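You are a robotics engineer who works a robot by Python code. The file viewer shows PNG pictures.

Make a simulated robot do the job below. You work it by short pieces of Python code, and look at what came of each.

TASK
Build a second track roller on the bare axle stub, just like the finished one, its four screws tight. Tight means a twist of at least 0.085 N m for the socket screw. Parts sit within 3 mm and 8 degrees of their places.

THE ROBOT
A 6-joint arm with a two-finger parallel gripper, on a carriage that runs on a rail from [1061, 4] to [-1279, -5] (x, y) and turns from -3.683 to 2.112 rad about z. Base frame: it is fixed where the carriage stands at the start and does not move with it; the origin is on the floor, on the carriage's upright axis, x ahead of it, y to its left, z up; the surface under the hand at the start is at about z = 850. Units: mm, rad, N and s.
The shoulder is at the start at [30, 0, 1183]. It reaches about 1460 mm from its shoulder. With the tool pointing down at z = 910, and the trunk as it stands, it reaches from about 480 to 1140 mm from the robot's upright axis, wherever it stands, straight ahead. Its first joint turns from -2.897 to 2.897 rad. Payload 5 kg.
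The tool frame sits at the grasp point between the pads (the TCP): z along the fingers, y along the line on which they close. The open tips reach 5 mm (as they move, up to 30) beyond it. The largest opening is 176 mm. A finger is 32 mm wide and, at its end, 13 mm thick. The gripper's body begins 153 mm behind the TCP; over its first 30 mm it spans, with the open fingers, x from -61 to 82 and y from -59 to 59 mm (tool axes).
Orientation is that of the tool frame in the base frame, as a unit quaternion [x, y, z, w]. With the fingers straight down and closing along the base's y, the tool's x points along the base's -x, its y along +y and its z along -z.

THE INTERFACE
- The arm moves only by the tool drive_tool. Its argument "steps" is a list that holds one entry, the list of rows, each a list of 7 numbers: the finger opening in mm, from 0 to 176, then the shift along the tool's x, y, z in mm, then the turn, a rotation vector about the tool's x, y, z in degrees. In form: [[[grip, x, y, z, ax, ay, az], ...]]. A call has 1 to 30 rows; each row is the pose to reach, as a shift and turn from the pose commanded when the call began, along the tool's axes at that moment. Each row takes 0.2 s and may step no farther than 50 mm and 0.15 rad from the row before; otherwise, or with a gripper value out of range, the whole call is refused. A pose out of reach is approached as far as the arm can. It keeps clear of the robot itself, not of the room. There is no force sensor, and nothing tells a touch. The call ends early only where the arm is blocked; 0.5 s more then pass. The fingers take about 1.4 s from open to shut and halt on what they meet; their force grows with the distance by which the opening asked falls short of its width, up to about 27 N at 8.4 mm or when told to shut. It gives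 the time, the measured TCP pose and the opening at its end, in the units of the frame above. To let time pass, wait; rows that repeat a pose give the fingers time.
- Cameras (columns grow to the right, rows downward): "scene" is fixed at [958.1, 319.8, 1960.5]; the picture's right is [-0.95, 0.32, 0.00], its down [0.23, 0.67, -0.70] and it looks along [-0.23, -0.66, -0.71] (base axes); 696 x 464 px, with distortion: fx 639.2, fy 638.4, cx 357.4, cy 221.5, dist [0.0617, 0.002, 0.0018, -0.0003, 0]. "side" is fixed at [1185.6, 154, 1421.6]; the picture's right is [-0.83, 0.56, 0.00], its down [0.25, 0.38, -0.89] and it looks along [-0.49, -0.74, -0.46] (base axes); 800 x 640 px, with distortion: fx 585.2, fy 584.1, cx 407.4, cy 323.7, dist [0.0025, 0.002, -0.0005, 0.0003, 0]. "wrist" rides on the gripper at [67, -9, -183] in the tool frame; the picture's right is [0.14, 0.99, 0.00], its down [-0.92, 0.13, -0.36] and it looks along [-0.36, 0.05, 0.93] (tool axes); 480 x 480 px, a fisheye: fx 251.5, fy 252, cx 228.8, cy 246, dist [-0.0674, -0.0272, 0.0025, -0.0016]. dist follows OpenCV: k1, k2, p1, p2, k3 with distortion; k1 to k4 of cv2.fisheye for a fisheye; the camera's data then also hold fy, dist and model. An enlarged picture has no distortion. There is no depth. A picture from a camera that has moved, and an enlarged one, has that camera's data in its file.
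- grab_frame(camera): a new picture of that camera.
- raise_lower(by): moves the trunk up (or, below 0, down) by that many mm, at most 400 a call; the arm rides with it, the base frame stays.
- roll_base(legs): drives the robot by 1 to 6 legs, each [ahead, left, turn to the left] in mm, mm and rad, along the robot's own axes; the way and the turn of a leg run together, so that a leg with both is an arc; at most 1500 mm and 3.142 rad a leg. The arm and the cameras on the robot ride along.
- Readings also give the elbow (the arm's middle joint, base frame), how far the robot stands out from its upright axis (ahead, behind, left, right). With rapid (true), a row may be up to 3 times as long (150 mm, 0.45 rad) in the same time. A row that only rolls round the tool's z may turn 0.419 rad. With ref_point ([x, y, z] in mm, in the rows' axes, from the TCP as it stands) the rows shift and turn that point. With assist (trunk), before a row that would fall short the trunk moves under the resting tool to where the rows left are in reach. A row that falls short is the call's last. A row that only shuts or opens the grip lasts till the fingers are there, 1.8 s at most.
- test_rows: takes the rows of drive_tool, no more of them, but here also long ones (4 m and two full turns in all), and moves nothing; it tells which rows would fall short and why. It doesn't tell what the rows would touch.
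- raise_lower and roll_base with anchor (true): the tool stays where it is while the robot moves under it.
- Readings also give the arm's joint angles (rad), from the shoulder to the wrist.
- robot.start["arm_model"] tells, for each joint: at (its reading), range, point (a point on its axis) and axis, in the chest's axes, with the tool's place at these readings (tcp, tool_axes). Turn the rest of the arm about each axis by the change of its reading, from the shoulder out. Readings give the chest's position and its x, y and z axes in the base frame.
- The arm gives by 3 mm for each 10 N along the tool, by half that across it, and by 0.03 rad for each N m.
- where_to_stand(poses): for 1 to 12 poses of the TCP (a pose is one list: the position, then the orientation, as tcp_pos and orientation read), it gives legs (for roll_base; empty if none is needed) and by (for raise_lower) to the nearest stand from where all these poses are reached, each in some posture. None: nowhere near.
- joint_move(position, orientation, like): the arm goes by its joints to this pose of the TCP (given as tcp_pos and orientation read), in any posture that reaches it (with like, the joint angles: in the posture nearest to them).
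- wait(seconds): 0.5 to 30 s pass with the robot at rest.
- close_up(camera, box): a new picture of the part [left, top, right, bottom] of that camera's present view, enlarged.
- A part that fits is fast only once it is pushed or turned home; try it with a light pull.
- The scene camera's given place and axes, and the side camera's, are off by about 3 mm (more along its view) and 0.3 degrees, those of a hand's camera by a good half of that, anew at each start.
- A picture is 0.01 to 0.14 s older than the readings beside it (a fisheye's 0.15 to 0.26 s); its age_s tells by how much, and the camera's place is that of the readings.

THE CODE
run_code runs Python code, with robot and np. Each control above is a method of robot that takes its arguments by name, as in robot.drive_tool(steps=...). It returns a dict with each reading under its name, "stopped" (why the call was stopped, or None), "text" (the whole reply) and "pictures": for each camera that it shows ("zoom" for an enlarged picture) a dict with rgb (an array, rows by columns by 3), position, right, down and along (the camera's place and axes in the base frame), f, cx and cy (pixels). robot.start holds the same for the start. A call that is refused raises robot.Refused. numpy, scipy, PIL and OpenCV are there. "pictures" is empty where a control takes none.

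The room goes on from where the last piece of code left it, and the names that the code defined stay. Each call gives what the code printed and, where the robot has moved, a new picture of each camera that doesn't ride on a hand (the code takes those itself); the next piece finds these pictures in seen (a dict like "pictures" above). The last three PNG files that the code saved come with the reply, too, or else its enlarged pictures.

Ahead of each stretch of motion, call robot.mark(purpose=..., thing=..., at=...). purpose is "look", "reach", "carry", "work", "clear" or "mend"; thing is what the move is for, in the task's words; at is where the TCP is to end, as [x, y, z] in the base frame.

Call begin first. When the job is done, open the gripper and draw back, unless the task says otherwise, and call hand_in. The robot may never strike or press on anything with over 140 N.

Request:
begin()

```text
The code runs in /workdir/runs/start0.
t: 0.0
tcp_pos: [422.9, -681.9, 1177.7]
orientation: [0.0, 1.0, 0.0, 0.0]
grip_width: 176.3
joint angles: [1.049, 0.525, 0.0, 1.606, 0.0, 1.011, -1.049]
elbow: [213.4, -314.5, 1722.7]
trunk travel left (down, up): [-150.0, 200.0]
robot x, y, heading: [2.0, 1.2, 0.0]
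stands out: [1292.0, 1509.0, 316.0, 802.0]
chest position: [-0.2, -1.6, 1183.2]
chest axes: [[1.0, 0.0, 0.0], [0.0, 1.0, 0.0], [0.0, 0.0, 1.0]]
at 0 s; pictures: scene, side
```

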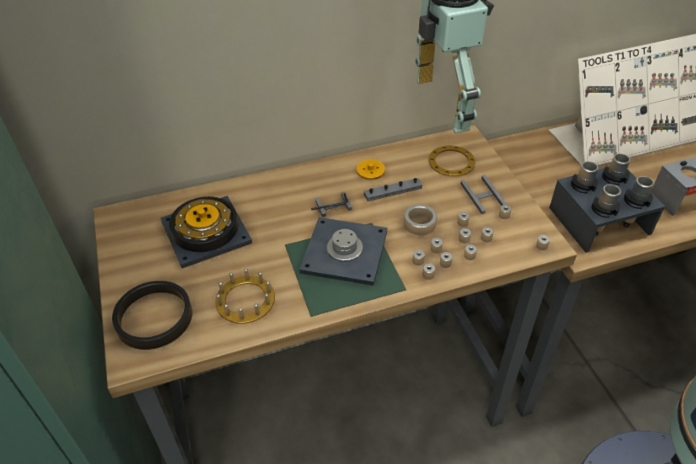

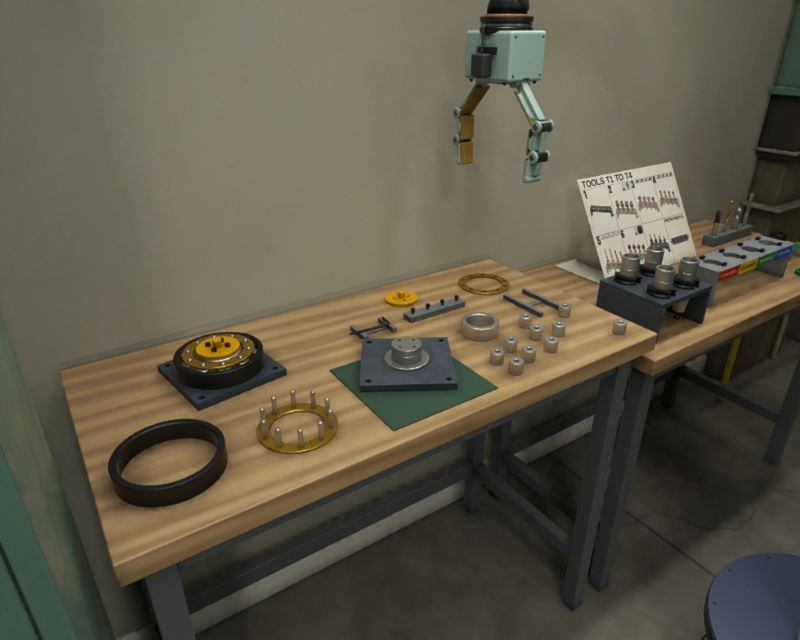

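```python
import pprint, cv2
from PIL import Image
st = robot.start
print({k:v for k,v in st.items() if k not in ('pictures',)})
for k,p in st['pictures'].items():
    print(k, {a:b for a,b in p.items() if a!='rgb'})
def cu(cam, box, name=None):
    r = robot.close_up(camera=cam, box=box)
    p = r['pictures']['zoom']
    if name: Image.fromarray(p['rgb']).save(name)
    return p
Z={}
Z['s_fin']=cu('side',[150,300,300,420],'a.png')
Z['c_fin']=cu('scene',[155,180,265,275],'b.png')
Z['s_stub']=cu('side',[335,280,485,400],'c.png')
print({a:b for a,b in Z['s_fin'].items() if a!='rgb'}, Z['s_fin']['rgb'].shape)
```

```text
{'stopped': None, 'text': 't: 0.0\ntcp_pos: [422.9, -681.9, 1177.7]\norientation: [0.0, 1.0, 0.0, 0.0]\ngrip_width: 176.3\njoint angles: [1.049, 0.525, 0.0, 1.606, 0.0, 1.011, -1.049]\nelbow: [213.4, -314.5, 1722.7]\ntrunk travel left (down, up): [-150.0, 200.0]\nrobot x, y, heading: [2.0, 1.2, 0.0]\nstands out: [1292.0, 1509.0, 316.0, 802.0]\nchest position: [-0.2, -1.6, 1183.2]\nchest axes: [[1.0, 0.0, 0.0], [0.0, 1.0, 0.0], [0.0, 0.0, 1.0]]', 't': 0.0, 'tcp_pos': [422.9, -681.9, 1177.7], 'orientation': [0.0, 1.0, 0.0, 0.0], 'grip_width': 176.3, 'joint angles': [1.049, 0.525, 0.0, 1.606, 0.0, 1.011, -1.049], 'elbow': [213.4, -314.5, 1722.7], 'trunk travel left (down, up)': [-150.0, 200.0], 'robot x, y, heading': [2.0, 1.2, 0.0], 'stands out': [1292.0, 1509.0, 316.0, 802.0], 'chest position': [-0.2, -1.6, 1183.2], 'chest axes': [[1.0, 0.0, 0.0], [0.0, 1.0, 0.0], [0.0, 0.0, 1.0]], 'arm_model': {'at': [1.04842, 0.52517, 0.0, 1.6057, -0.00017, 1.01072, -1.04842], 'range': [[-2.86234, 2.86234], [-1.46608, 2.05949], [0.0, 0.0], [0.03491, 2.56563], [-2.86234, 2.86234], [-2.00713, 2.00713], [-3.00197, 3.00197]], 'point': [[30.0, 0.0, -178.0], [30.0, 0.0, 0.0], [78.8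, -84.7, 168.6], [211.9, -316.0, 539.5], [287.5, -447.3, 497.6], [422.7, -682.1, 327.7], [422.7, -682.1, 257.7]], 'axis': [[0.0, 0.0, -1.0], [0.8666, 0.499, 0.0], [0.0, 0.0, 0.0], [0.8666, 0.499, 0.0], [0.4227, -0.7342, -0.5312], [0.8666, 0.499, -0.0001], [-0.0001, 0.0, -1.0]], 'slides': [False, False, False, False, False, False, False], 'tcp': [422.7, -682.1, -5.3], 'tool_axes': [[-1.0, 0.0, 0.0001], [0.0, 1.0, 0.0], [-0.0001, 0.0, -1.0]]}}
scene {'position': array([ 958.1,  319.8, 1960.5]), 'right': array([-0.9462,  0.3237,  0.    ]), 'down': array([ 0.2307,  0.6744, -0.7013]), 'along': array([-0.227 , -0.6636, -0.7128]), 'f': 639.2, 'cx': 357.4, 'cy': 221.5, 'fy': 638.4, 'dist': array([ 0.0617,  0.002 ,  0.0018, -0.0003,  0.    ]), 'model': 'radial', 'age_s': 0.11}
wrist {'position': array([ 354.7, -690.9, 1362.9]), 'right': array([-0.1384,  0.9904, -0.    ]), 'down': array([0.9235, 0.1292, 0.3612]), 'along': array([ 0.3578,  0.05  , -0.9325]), 'f': 251.5, 'cx': 228.8, 'cy': 246.0, 'fy': 252.0, 'dist': array([-0.0674, -0.0272,  0.0025, -0.0016]), 'model': 'fisheye', 'age_s': 0.216}
side {'position': array([1185.6,  154. , 1421.6]), 'right': array([-0.8318,  0.5551,  0.    ]), 'down': array([ 0.2527,  0.3787, -0.8903]), 'along': array([-0.4942, -0.7406, -0.4553]), 'f': 585.2, 'cx': 407.4, 'cy': 323.7, 'fy': 584.1, 'dist': array([ 0.0025,  0.002 , -0.0005,  0.0003,  0.    ]), 'model': 'radial', 'age_s': 0.114}
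{'position': array([1185.6,  154. , 1421.6]), 'right': array([-0.8318,  0.5551,  0.    ]), 'down': array([ 0.2527,  0.3787, -0.8903]), 'along': array([-0.4942, -0.7406, -0.4553]), 'f': 3115.3, 'cx': 1370.8, 'cy': 126.1, 'age_s': 0.114} (640, 800, 3)
at 0 s; pictures: a.png, b.png, c.png
```

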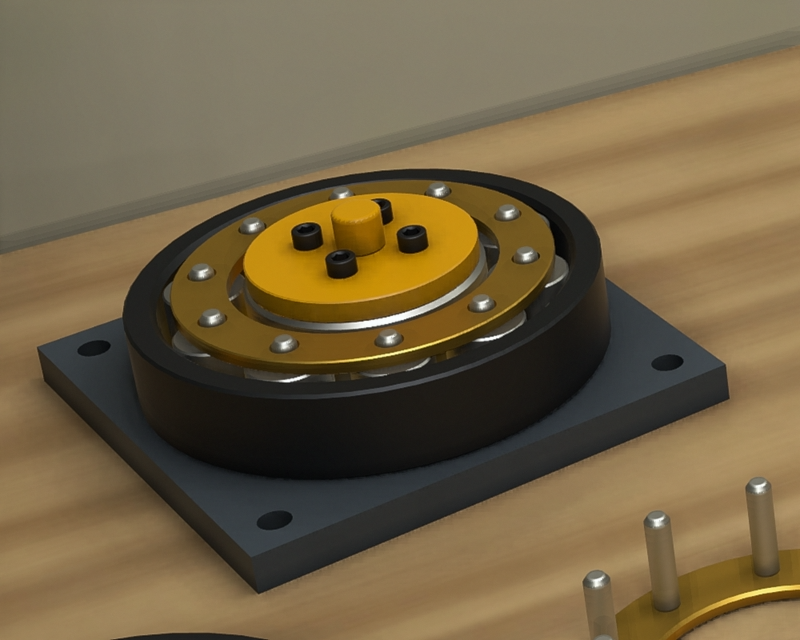

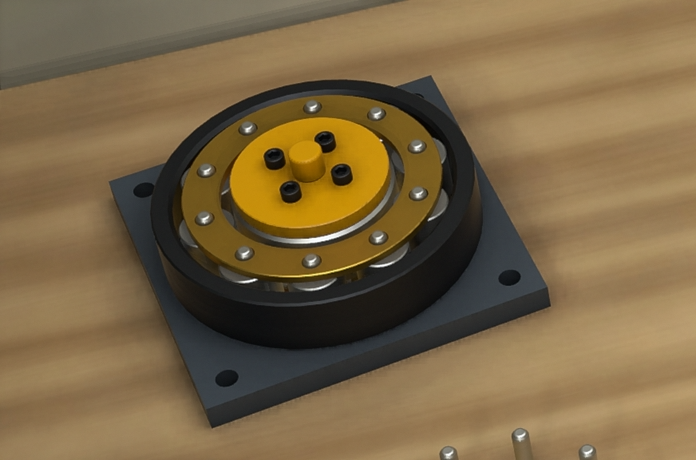

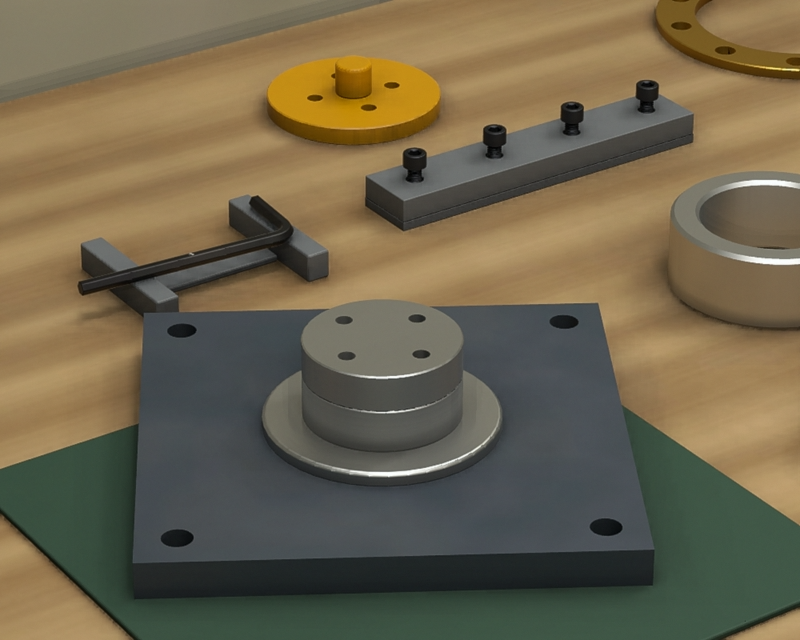

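```python
Z['s_rol']=cu('side',[480,280,640,408],'a.png')
Z['s_cage']=cu('side',[95,365,345,525],'b.png')
Z['s_tools']=cu('side',[560,150,800,342],'c.png')
```

```text
at 0 s; pictures: a.png, b.png, c.png
```

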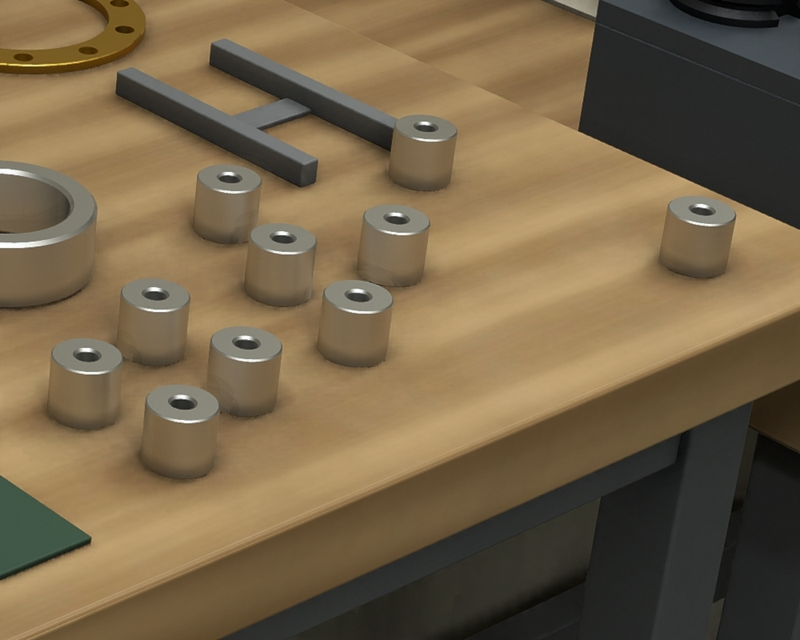

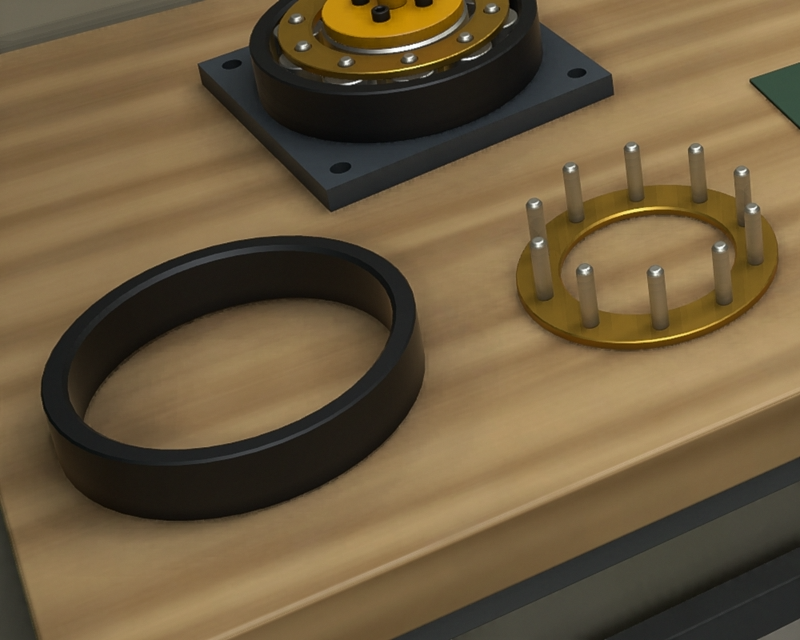

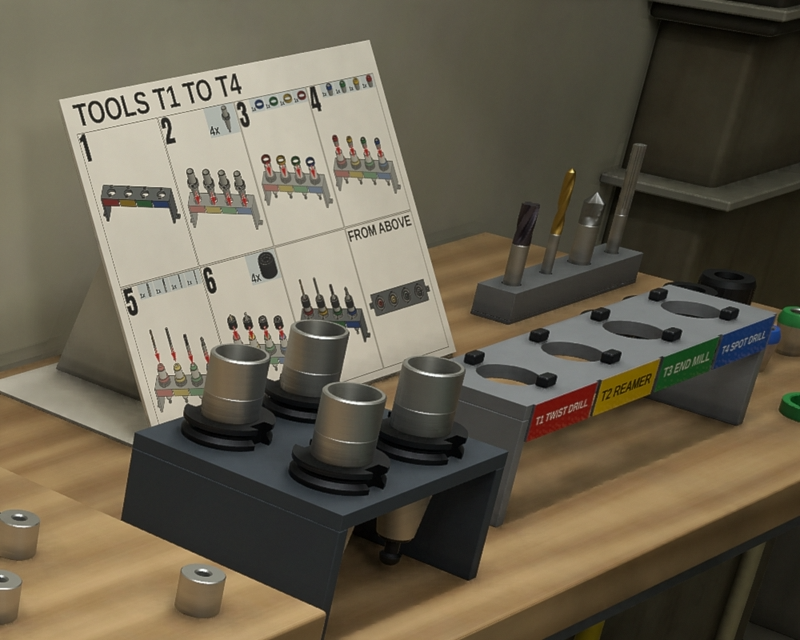

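```python
Z['c_rol']=cu('scene',[395,165,575,285],'a.png')
Z['c_mid']=cu('scene',[295,135,490,265],'b.png')
r=robot.grab_frame(camera='wrist'); W0=r['pictures']['wrist']
Image.fromarray(W0['rgb']).resize((960,960),Image.LANCZOS).save('c.png')
```

```text
at 0 s; pictures: a.png, b.png, c.png
```

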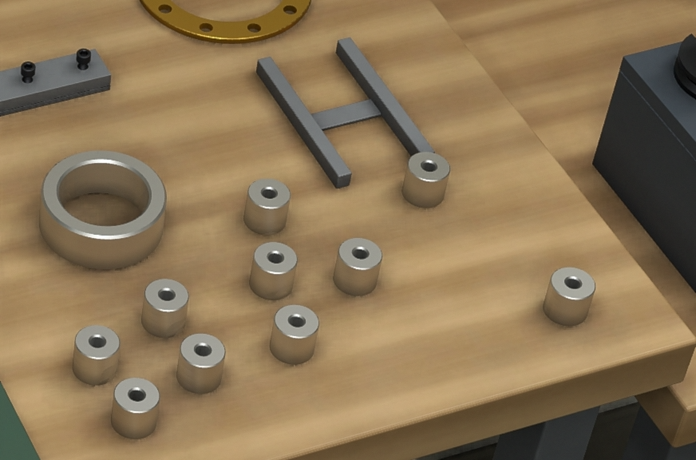

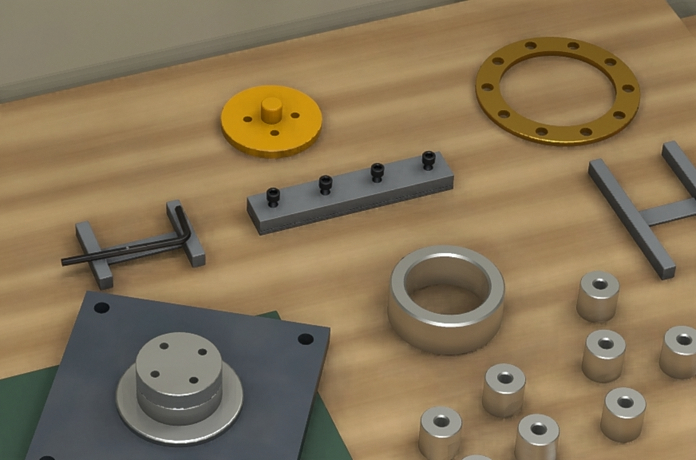

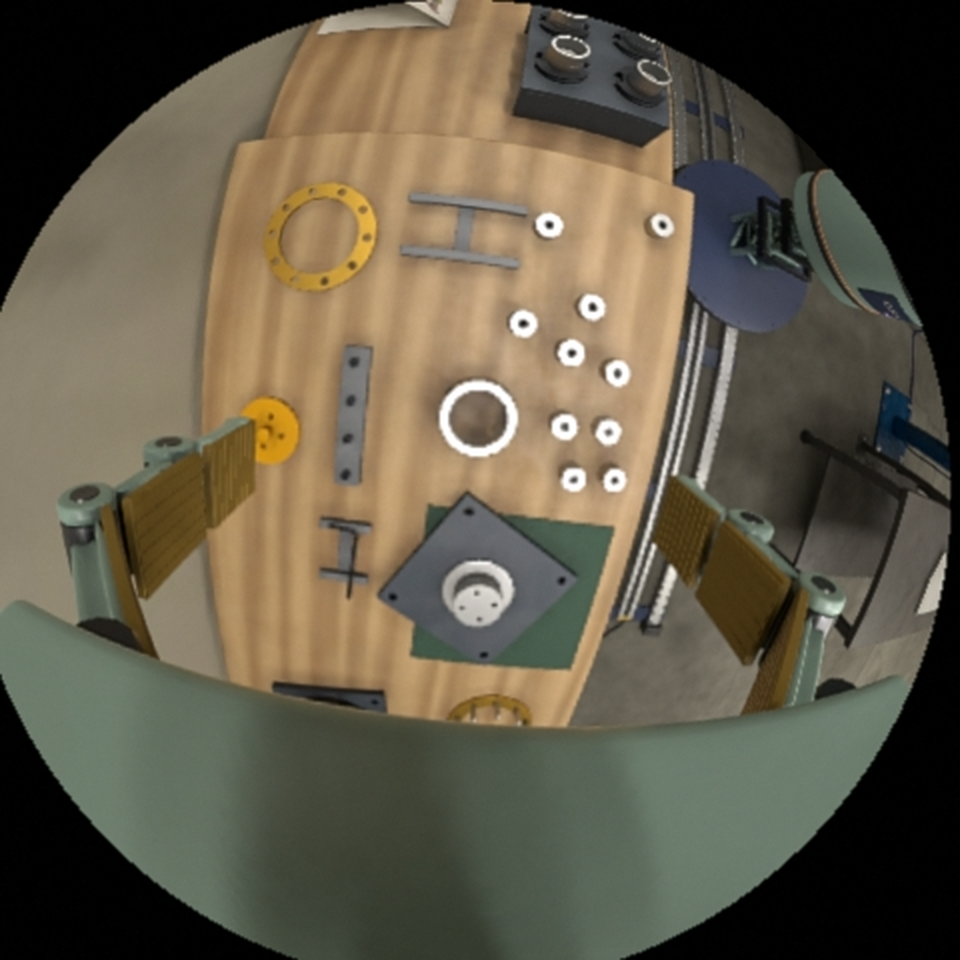

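```python
from scipy.spatial.transform import Rotation as Rot
from scipy.optimize import least_squares
import pickle, time
def camR(p): return np.array([p['right'],p['down'],p['along']],float)
def orth(R):
    u,s,vt=np.linalg.svd(R); return u@vt
def proj(p,X):
    X=np.atleast_2d(X).astype(float)
    c=(X-p['position'])@orth(camR(p)).T
    fx=p['f']; fy=p.get('fy',fx)
    m=p.get('model')
    x=c[:,0]/c[:,2]; y=c[:,1]/c[:,2]
    if m=='radial':
        k1,k2,p1,p2,k3=p['dist']; r2=x*x+y*y; g=1+k1*r2+k2*r2**2+k3*r2**3
        x,y=x*g+2*p1*x*y+p2*(r2+2*x*x), y*g+p1*(r2+2*y*y)+2*p2*x*y
    elif m=='fisheye':
        rr=np.hypot(c[:,0],c[:,1])+1e-12; th=np.arctan2(rr,c[:,2]); k=p['dist']
        td=th*(1+k[0]*th**2+k[1]*th**4+k[2]*th**6+k[3]*th**8)
        x=td*c[:,0]/rr; y=td*c[:,1]/rr
    return np.stack([fx*x+p['cx'],fy*y+p['cy']],1)
def ray(p,uv):
    uv=np.atleast_2d(uv).astype(float)
    fx=p['f']; fy=p.get('fy',fx); m=p.get('model')
    K=np.array([[fx,0,p['cx']],[0,fy,p['cy']],[0,0,1.]])
    if m=='radial':
        xy=cv2.undistortPoints(uv[:,None,:],K,np.array(p['dist']))[:,0]
    elif m=='fisheye':
        xy=cv2.fisheye.undistortPoints(uv[:,None,:],K,np.array(p['dist']))[:,0]
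    else:
        xy=(uv-[p['cx'],p['cy']])/[fx,fy]
    d=np.c_[xy,np.ones(len(xy))]@orth(camR(p))
    return d/np.linalg.norm(d,axis=1)[:,None]
def onz(p,uv,z):
    d=ray(p,uv); t=(z-p['position'][2])/d[:,2]
    return p['position']+d*t[:,None]
def tri(obs):
    A=np.zeros((3,3));b=np.zeros(3)
    for p,uv in obs:
        d=ray(p,uv)[0]; M=np.eye(3)-np.outer(d,d); A+=M; b+=M@p['position']
    X=np.linalg.solve(A,b)
    res=[np.linalg.norm(np.cross(ray(p,uv)[0],X-p['position'])) for p,uv in obs]
    return X,res
np.set_printoptions(precision=2,suppress=True,linewidth=150)
def boxat(cam,X,k=6,base=None):
    p=base or st['pictures'][cam]; h,w=p['rgb'].shape[:2]
    u,v=proj(p,X)[0]; bw,bh=w/k,h/k
    l=int(round(np.clip(u-bw/2,0,w-bw-1))); t=int(round(np.clip(v-bh/2,0,h-bh-1)))
    return [l,t,l+int(round(bw)),t+int(round(bh))]
S0=st['pictures']['side']; C0=st['pictures']['scene']
# rough positions
for n,us,uc in [('stub',(406,344),(344,238)),('fin',(217,341),(203,210)),('cage',(298,428),(246,299)),('tyre',(168,453),(152,308)),('race',(480,320),(420,214)),('cap',(401,292),(372,164)),('ring',(483,284),(452,160))]:
    print(n,tri([(S0,us),(C0,uc)]))
p=cu('wrist',[190,245,290,345],'a.png'); print({a:b for a,b in p.items() if a!='rgb'}, p['rgb'].shape)
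Z['w_stub']=p
p=cu('wrist',[140,240,220,320],'b.png');Z['w_key']=p
p=cu('wrist',[105,165,205,265],'c.png');Z['w_scr']=p
```

```text
stub (array([ 666.04, -628.73,  899.06]), [np.float64(0.3078356695958679), np.float64(0.3078356695959998)])
fin (array([ 954.09, -815.14,  907.49]), [np.float64(1.5721782458284765), np.float64(1.572178245828553)])
cage (array([ 910.05, -573.14,  845.68]), [np.float64(0.8658441768685274), np.float64(0.8658441768684043)])
tyre (array([1101.74, -597.94,  866.02]), [np.float64(0.6143058374464251), np.float64(0.6143058374463854)])
race (array([ 463.08, -660.73,  879.28]), [np.float64(1.1982217543418299), np.float64(1.1982217543418068)])
cap (array([ 505.27, -889.47,  866.63]), [np.float64(1.8162277646120466), np.float64(1.8162277646120197)])
ring (array([ 288.03, -853.11,  848.91]), [np.float64(0.33167969434254874), np.float64(0.33167969434246986)])
{'position': array([ 354.7, -690.9, 1362.9]), 'right': array([-0.14,  0.99, -0.  ]), 'down': array([0.92, 0.13, 0.36]), 'along': array([ 0.36,  0.05, -0.93]), 'f': 1101.2, 'cx': 184.3, 'cy': 4.3, 'age_s': 0.216} (480, 480, 3)
at 0 s; pictures: a.png, b.png, c.png
```

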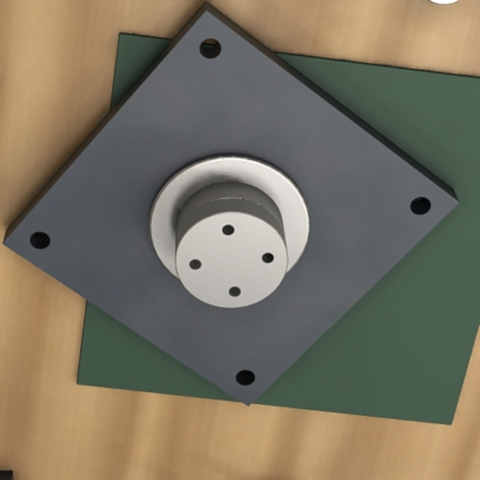

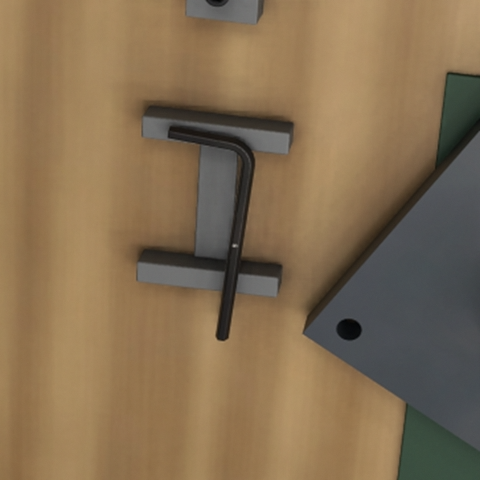

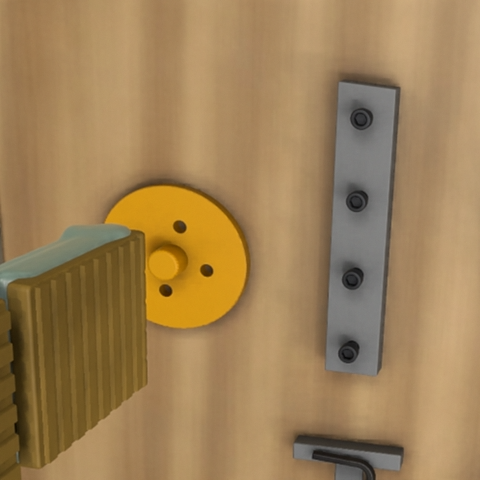

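```python
objs={'stub':[666,-629,880],'fin':[954,-815,885],'cage':[910,-573,865],'tyre':[1102,-598,865],'race':[463,-660,865],'cap':[505,-889,860],'ring':[288,-853,850],'scr':[470,-797,865],'key':[640,-795,860],'rolA':[490,-530,865],'rolB':[350,-570,865],'rolC':[230,-550,865]}
ZZ={}
for n,X in objs.items():
    for cam,base in (('side',S0),('scene',C0),('wrist',W0)):
        if cam=='wrist' and n in('fin','cage','tyre'): continue
        k=6 if cam!='wrist' else 5
        ZZ[n,cam]=cu(cam,boxat(cam,X,k,base))
        Image.fromarray(ZZ[n,cam]['rgb']).save(f'/workdir/z_{n}_{cam}.png')
pickle.dump((ZZ,Z,S0,C0,W0),open('/workdir/zz0.pkl','wb'))
def show(*ims,scale=1):
    for nm,im in zip('abc',ims):
        im=im['rgb'] if isinstance(im,dict) else im
        if scale!=1: im=cv2.resize(im,None,fx=scale,fy=scale,interpolation=cv2.INTER_CUBIC)
        Image.fromarray(im).save(nm+'.png')
show(ZZ['fin','side'],ZZ['cage','side'],ZZ['cage','scene'],scale=1.5)
```

```text
at 0 s; pictures: a.png, b.png, c.png
```

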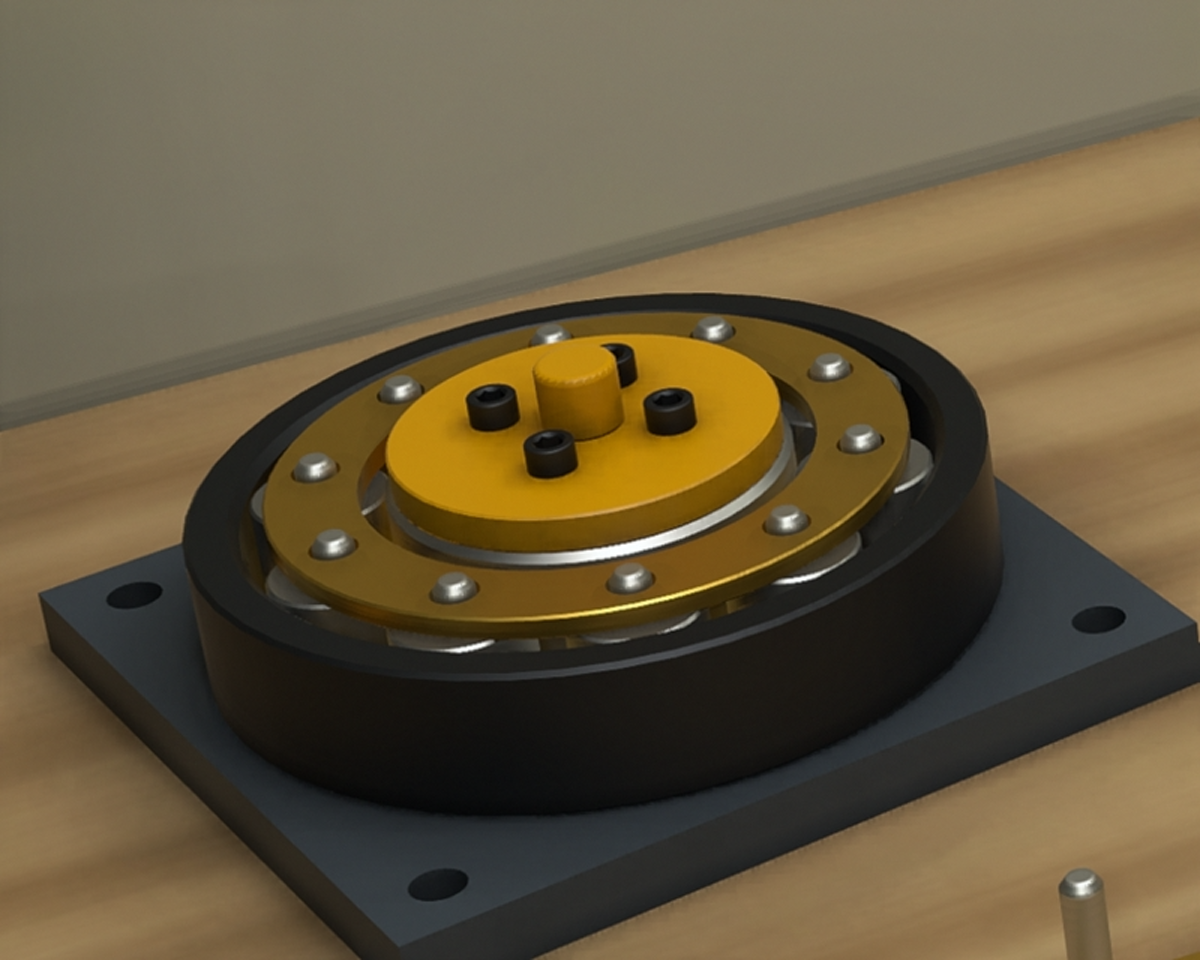

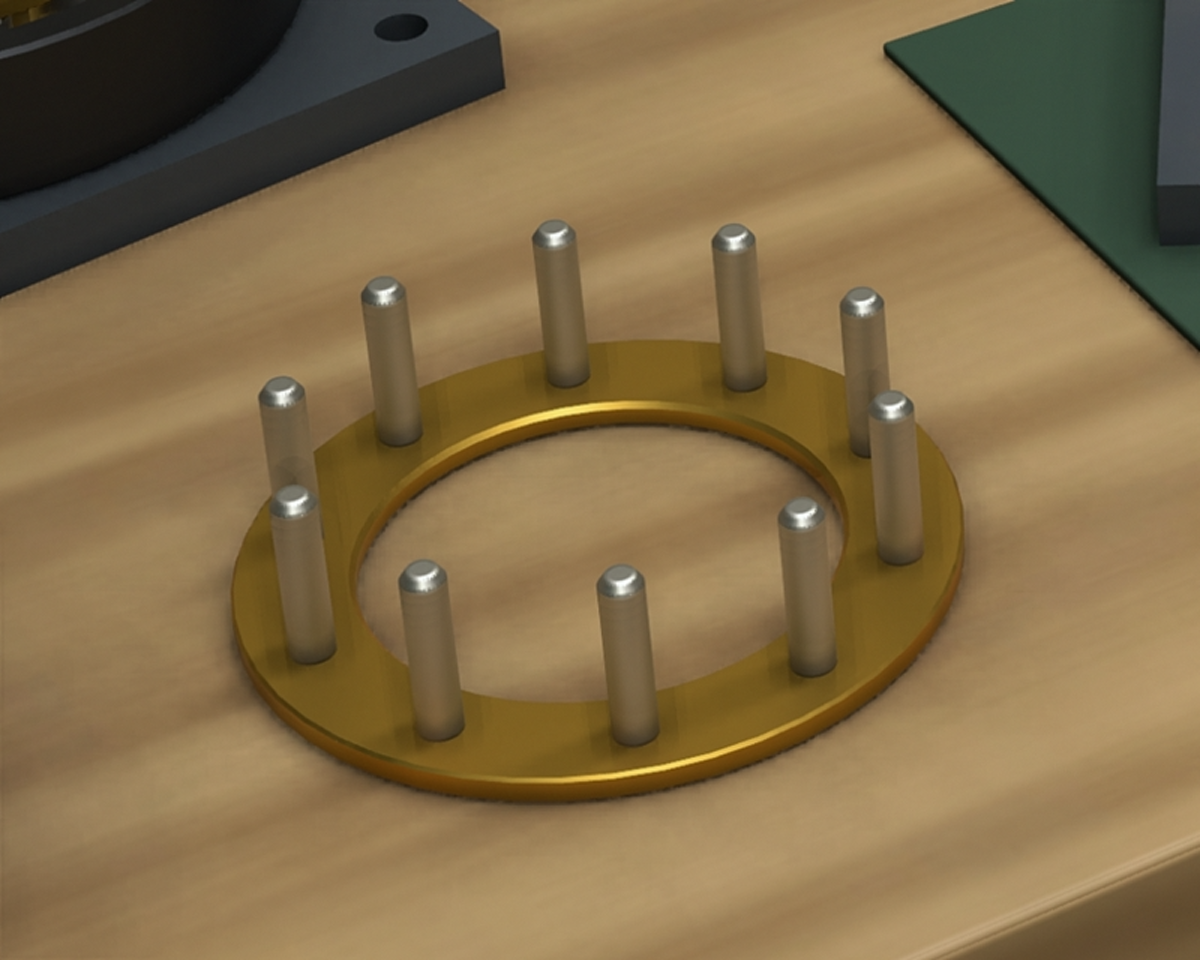

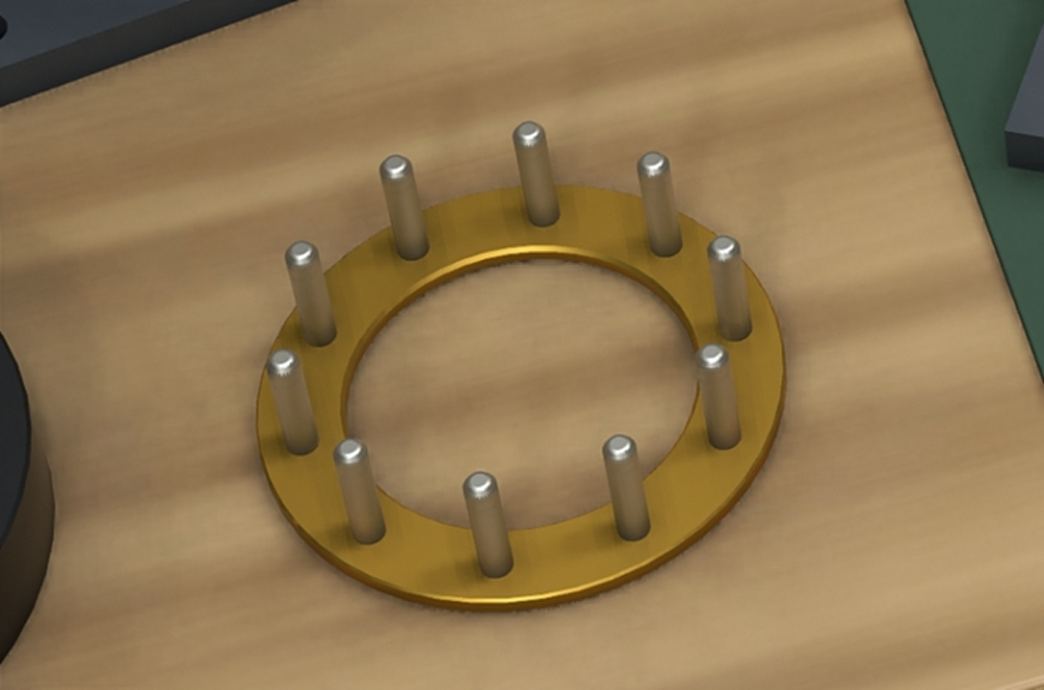

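```python
show(ZZ['stub','side'],ZZ['stub','scene'],ZZ['stub','wrist'],scale=1.5)
```

```text
at 0 s; pictures: a.png, b.png, c.png
```

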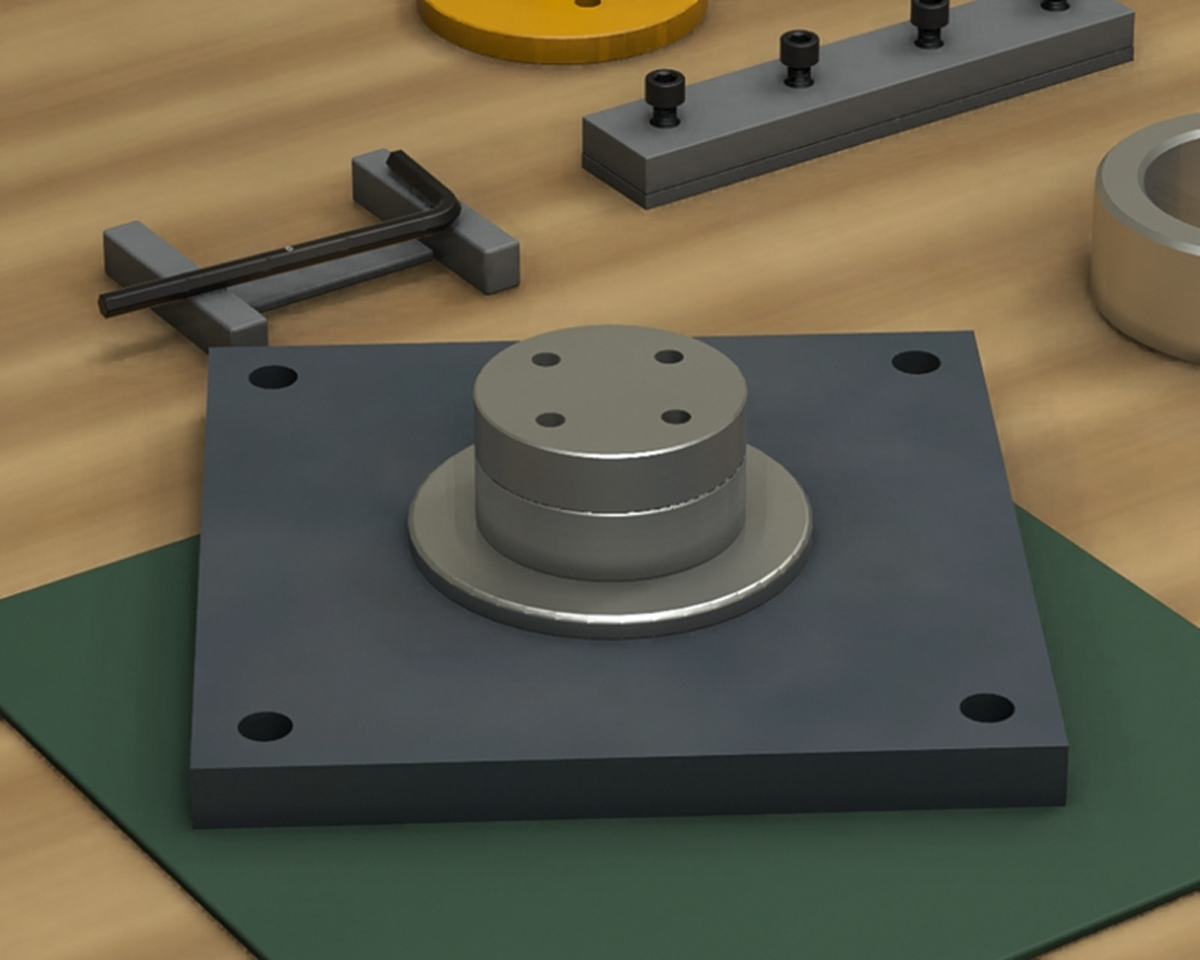

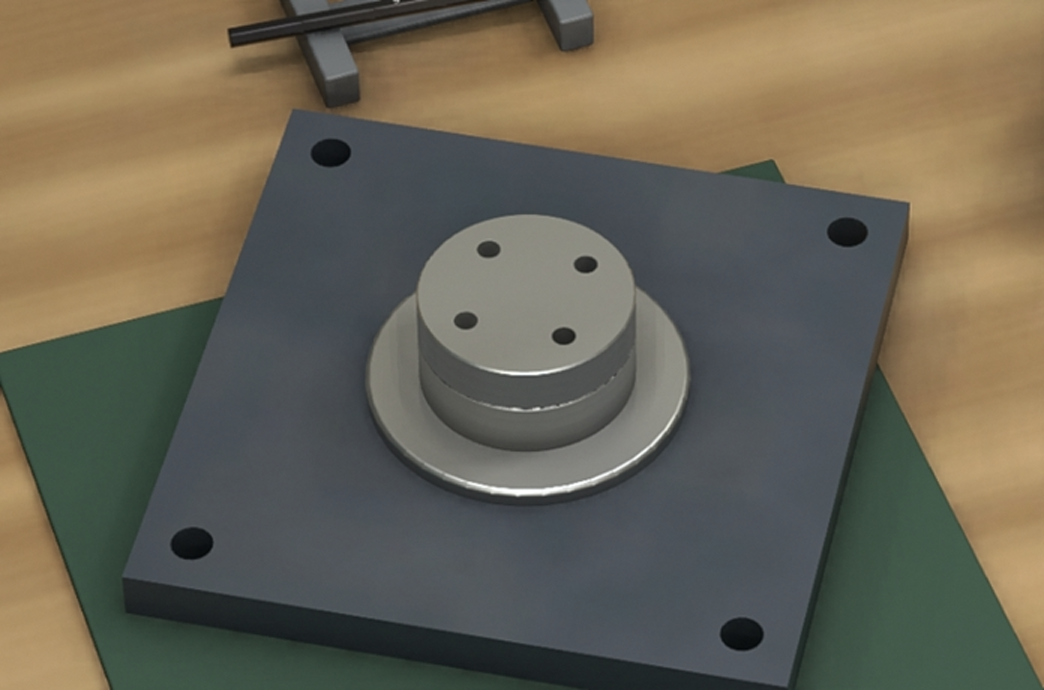

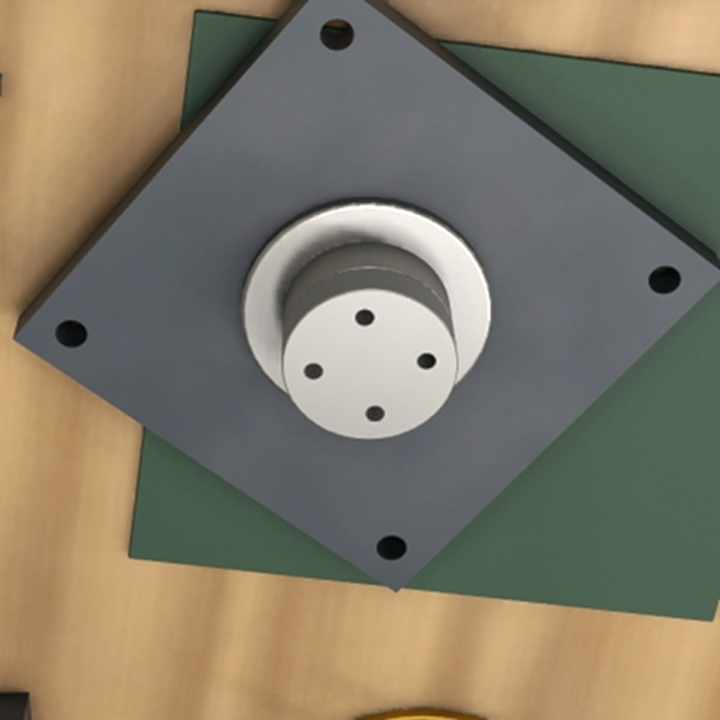

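```python
show(ZZ['scr','side'],ZZ['scr','scene'],ZZ['scr','wrist'],scale=1.5)
```

```text
at 0 s; pictures: a.png, b.png, c.png
```

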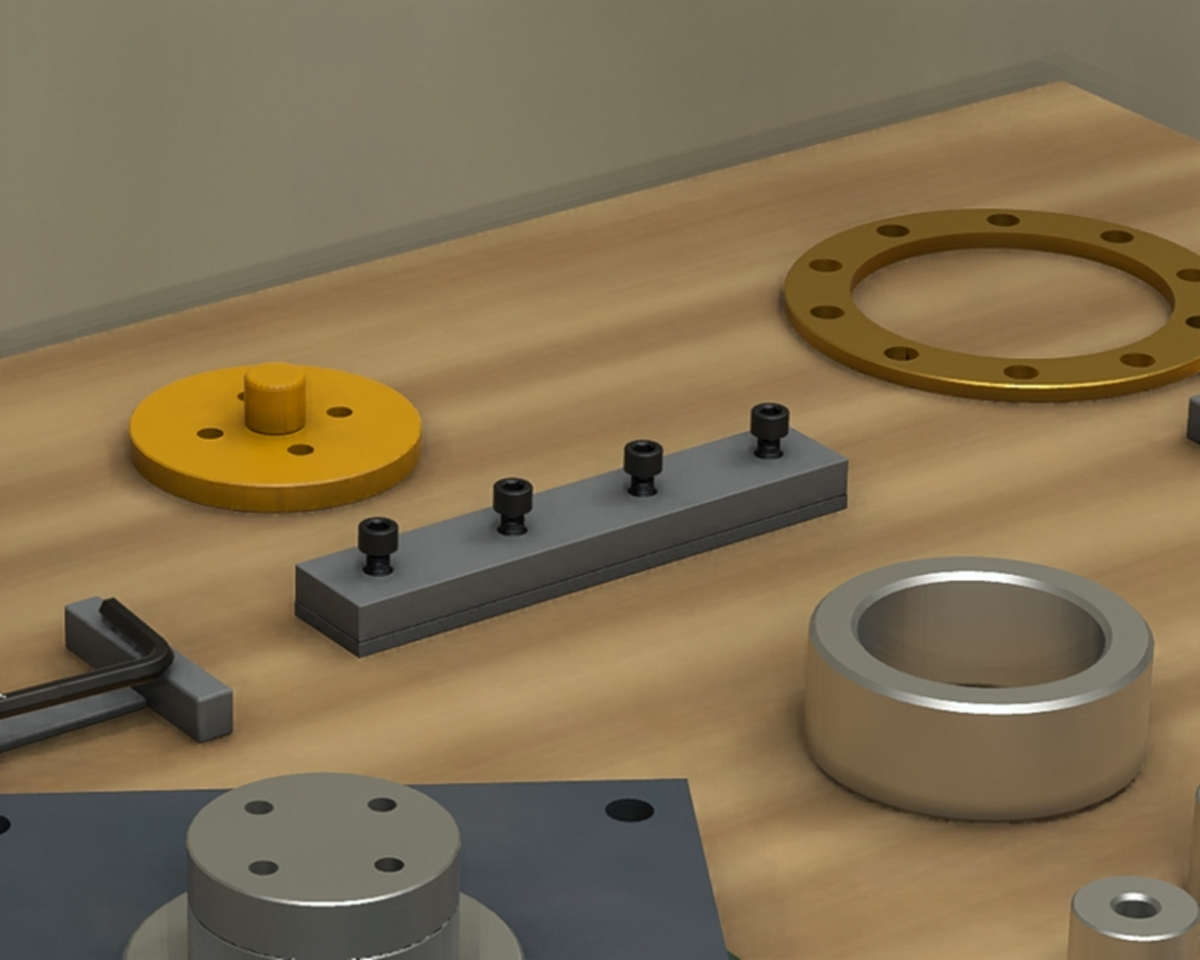

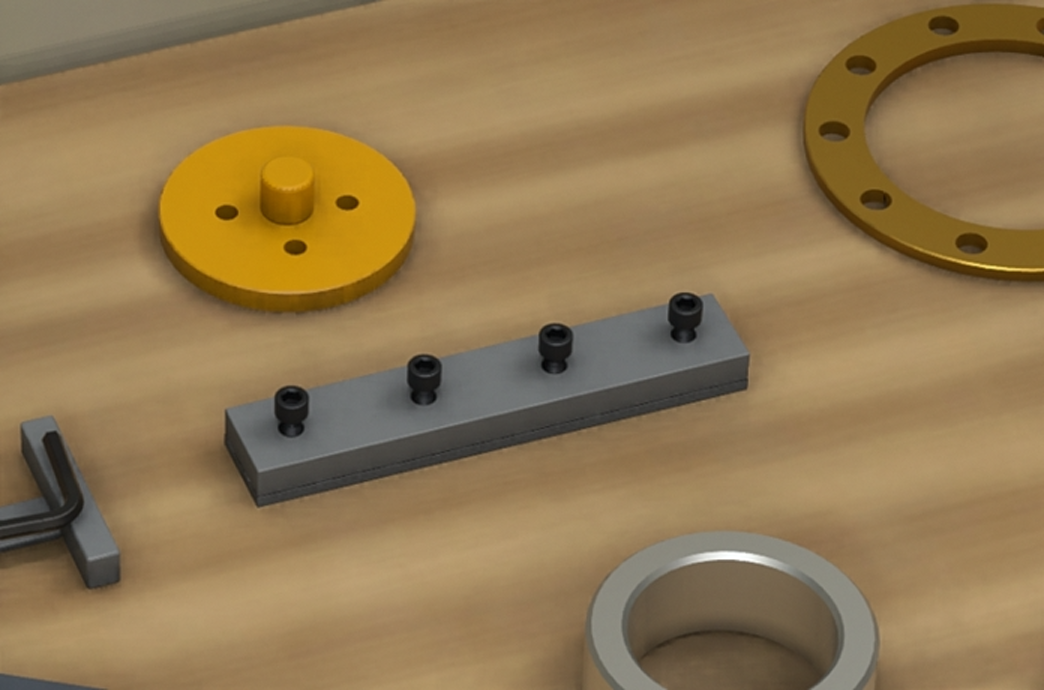

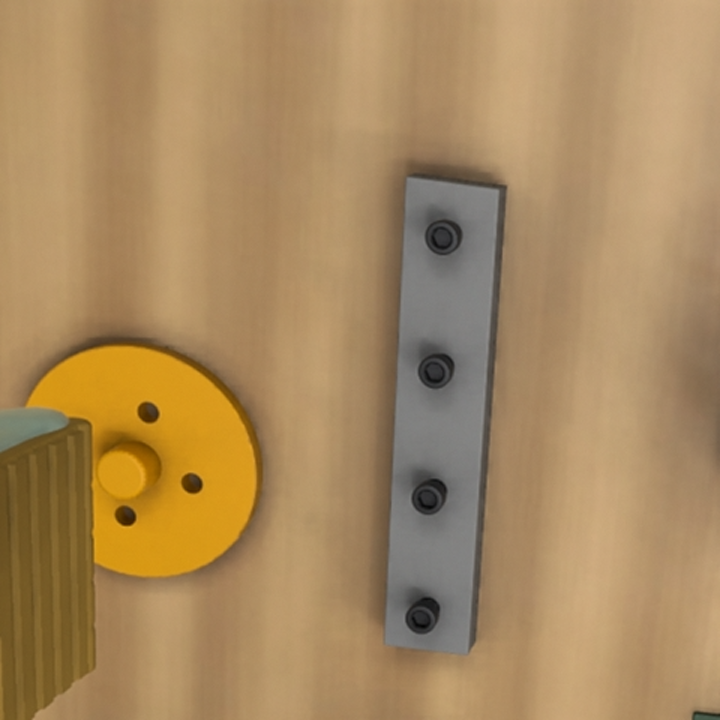

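```python
show(ZZ['rolB','side'],ZZ['rolB','scene'],ZZ['rolB','wrist'],scale=1.5)
```

```text
at 0 s; pictures: a.png, b.png, c.png
```

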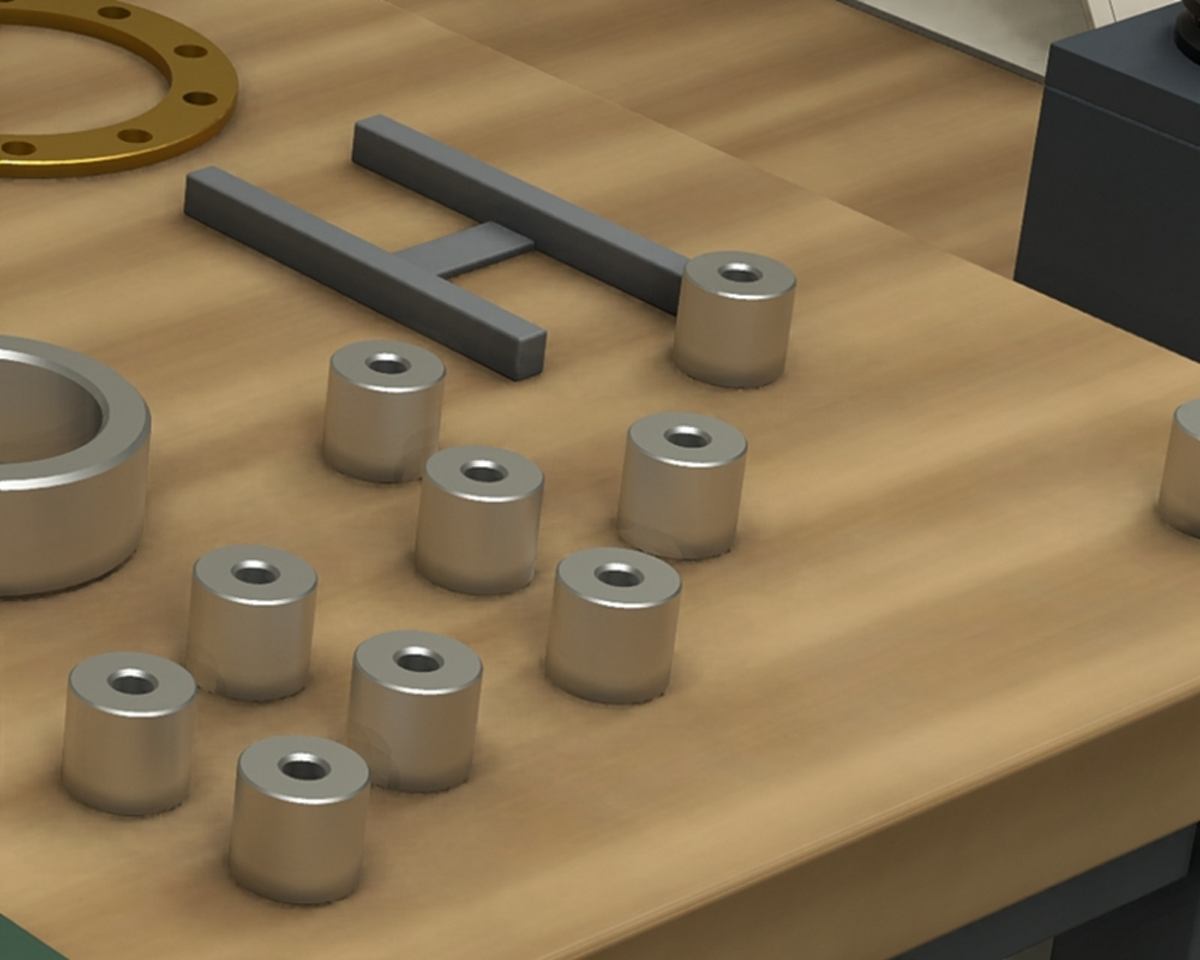

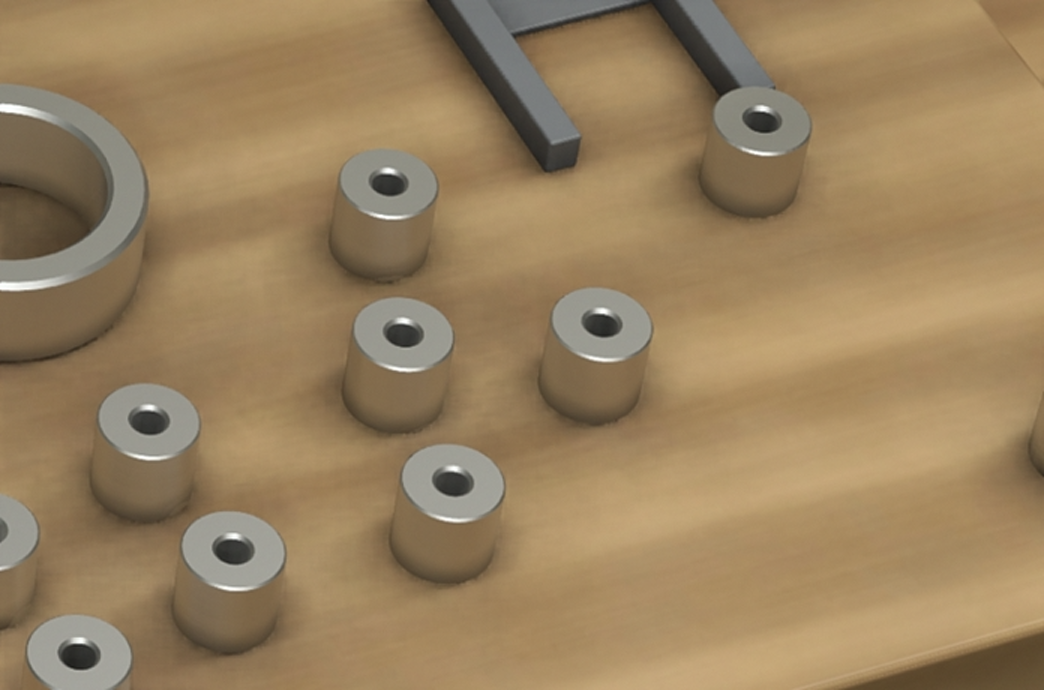

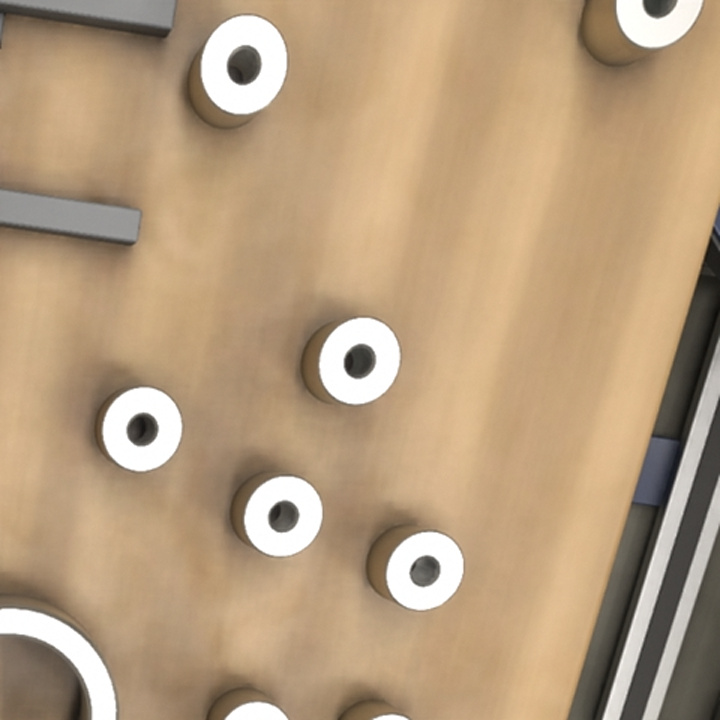

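```python
def u15(uv,s=1.5): return (np.array(uv,float)+0.5)/s-0.5
OBS=[]  # (name, pic, cam, uv)
def add(prefix,key,pts,s=1.5):
    for i,uv in enumerate(pts):
        if uv is not None: OBS.append((f'{prefix}{i}',ZZ[key],key[1],u15(uv,s)))
add('sh',('stub','side'),[(546,359),(669,356),(676,416),(550,419)])
add('sh',('stub','scene'),[(488,249),(585,264),(563,335),(465,320)])
add('sh',('stub','wrist'),[(313,371),(364,317),(426,360),(374,413)])
add('ph',('stub','side'),[(272,377),(916,362),(987,708),(265,726)])
add('ph',('stub','scene'),[(331,152),(847,231),(741,633),(191,543)])
add('ph',('stub','wrist'),[(71,333),(337,34),(664,279),(391,547)])
add('ch',('scr','side'),[(209,433),(300,449),(339,411)])
add('ch',('scr','scene'),[(226,212),(294,246),(347,202)])
add('ch',('scr','wrist'),[(125,515),(192,483),(148,411)])
add('sc',('scr','side'),[(378,524),(512,485),(643,447),(770,410)])
add('sc',('scr','scene'),[(290,396),(423,364),(555,334),(685,302)])
add('sc',('scr','wrist'),[(422,617),(427,497),(435,371),(442,237)])
add('ro',('rolB','side'),[(740,274),(387,365),(688,438),(484,472),(619,575),(255,573),(418,661),None,(303,768)])
add('ro',('rolB','scene'),[(762,120),(388,182),(602,323),(403,333),(453,482),(148,420),(233,549),None,(79,654)])
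add('ro',('rolB','wrist'),[(243,65),(142,428),(359,360),(283,515),(425,570)])
add('pin',('cage','side'),[(554,229),(733,233),(862,297),(891,400),(802,507),(621,574),(422,569),(293,494),(281,386),(383,286)])
add('pin',('cage','scene'),[(528,130),(653,160),(723,245),(711,354),(619,444),(480,481),(350,448),(283,358),(301,250),(396,163)])
names=sorted(set(o[0] for o in OBS))
for n in names:
    X,res=tri([(o[1],o[3]) for o in OBS if o[0]==n]); print(n,X,np.array(res))
```

```text
ch0 [ 526.86 -886.62  856.96] [1.93 0.56 2.45]
ch1 [ 513.07 -865.09  857.33] [1.74 0.85 2.57]
ch2 [ 491.48 -879.1   857.13] [1.95 0.73 2.61]
ph0 [ 689.24 -722.95  866.85] [1.74 0.71 2.18]
ph1 [ 567.99 -650.25  867.11] [1.54 1.13 2.62]
ph2 [ 640.73 -529.23  867.39] [1.45 1.31 2.6 ]
ph3 [ 762.04 -601.65  867.44] [1.53 0.93 2.19]
pin0 [ 895.02 -621.27  885.54] [0.55 0.55]
pin1 [ 868.1  -602.23  885.26] [0.56 0.56]
pin2 [ 858.01 -570.28  885.55] [0.42 0.42]
pin3 [ 868.37 -538.47  885.97] [0.42 0.42]
pin4 [ 894.72 -519.87  885.43] [0.37 0.37]
pin5 [ 927.68 -520.23  885.05] [0.49 0.49]
pin6 [ 954.61 -539.56  885.13] [0.68 0.68]
pin7 [ 964.73 -570.97  885.26] [0.78 0.78]
pin8 [ 954.73 -602.26  885.17] [0.76 0.76]
pin9 [ 927.79 -622.13  884.8 ] [0.73 0.73]
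ro0 [ 256.45 -616.03  875.31] [1.06 1.28 2.32]
ro1 [ 362.78 -627.16  874.95] [1.45 1.42 2.85]
ro2 [ 332.45 -561.32  875.23] [1.15 1.43 2.55]
ro3 [ 383.32 -574.94  875.08] [1.29 1.5  2.76]
ro4 [ 394.25 -523.03  875.39] [1.3  1.45 2.73]
ro5 [ 460.24 -568.97  874.89] [0.08 0.08]
ro6 [ 457.72 -521.5   874.51] [0.19 0.19]
ro8 [ 508.27 -502.47  874.19] [0.07 0.07]
sc0 [ 542.43 -786.09  875.14] [1.96 1.32 3.23]
sc1 [ 502.44 -786.71  875.  ] [1.84 1.29 3.07]
sc2 [ 462.64 -786.45  875.2 ] [1.85 1.22 2.99]
sc3 [ 422.76 -786.63  875.5 ] [1.61 1.3  2.88]
sh0 [ 669.46 -643.38  901.64] [1.47 0.89 2.29]
sh1 [ 647.56 -630.42  901.6 ] [1.46 0.95 2.37]
sh2 [ 660.58 -608.67  901.68] [1.49 1.1  2.52]
sh3 [ 682.51 -621.75  901.64] [1.5  0.89 2.31]
at 0 s; pictures: none, as the robot has not moved
```

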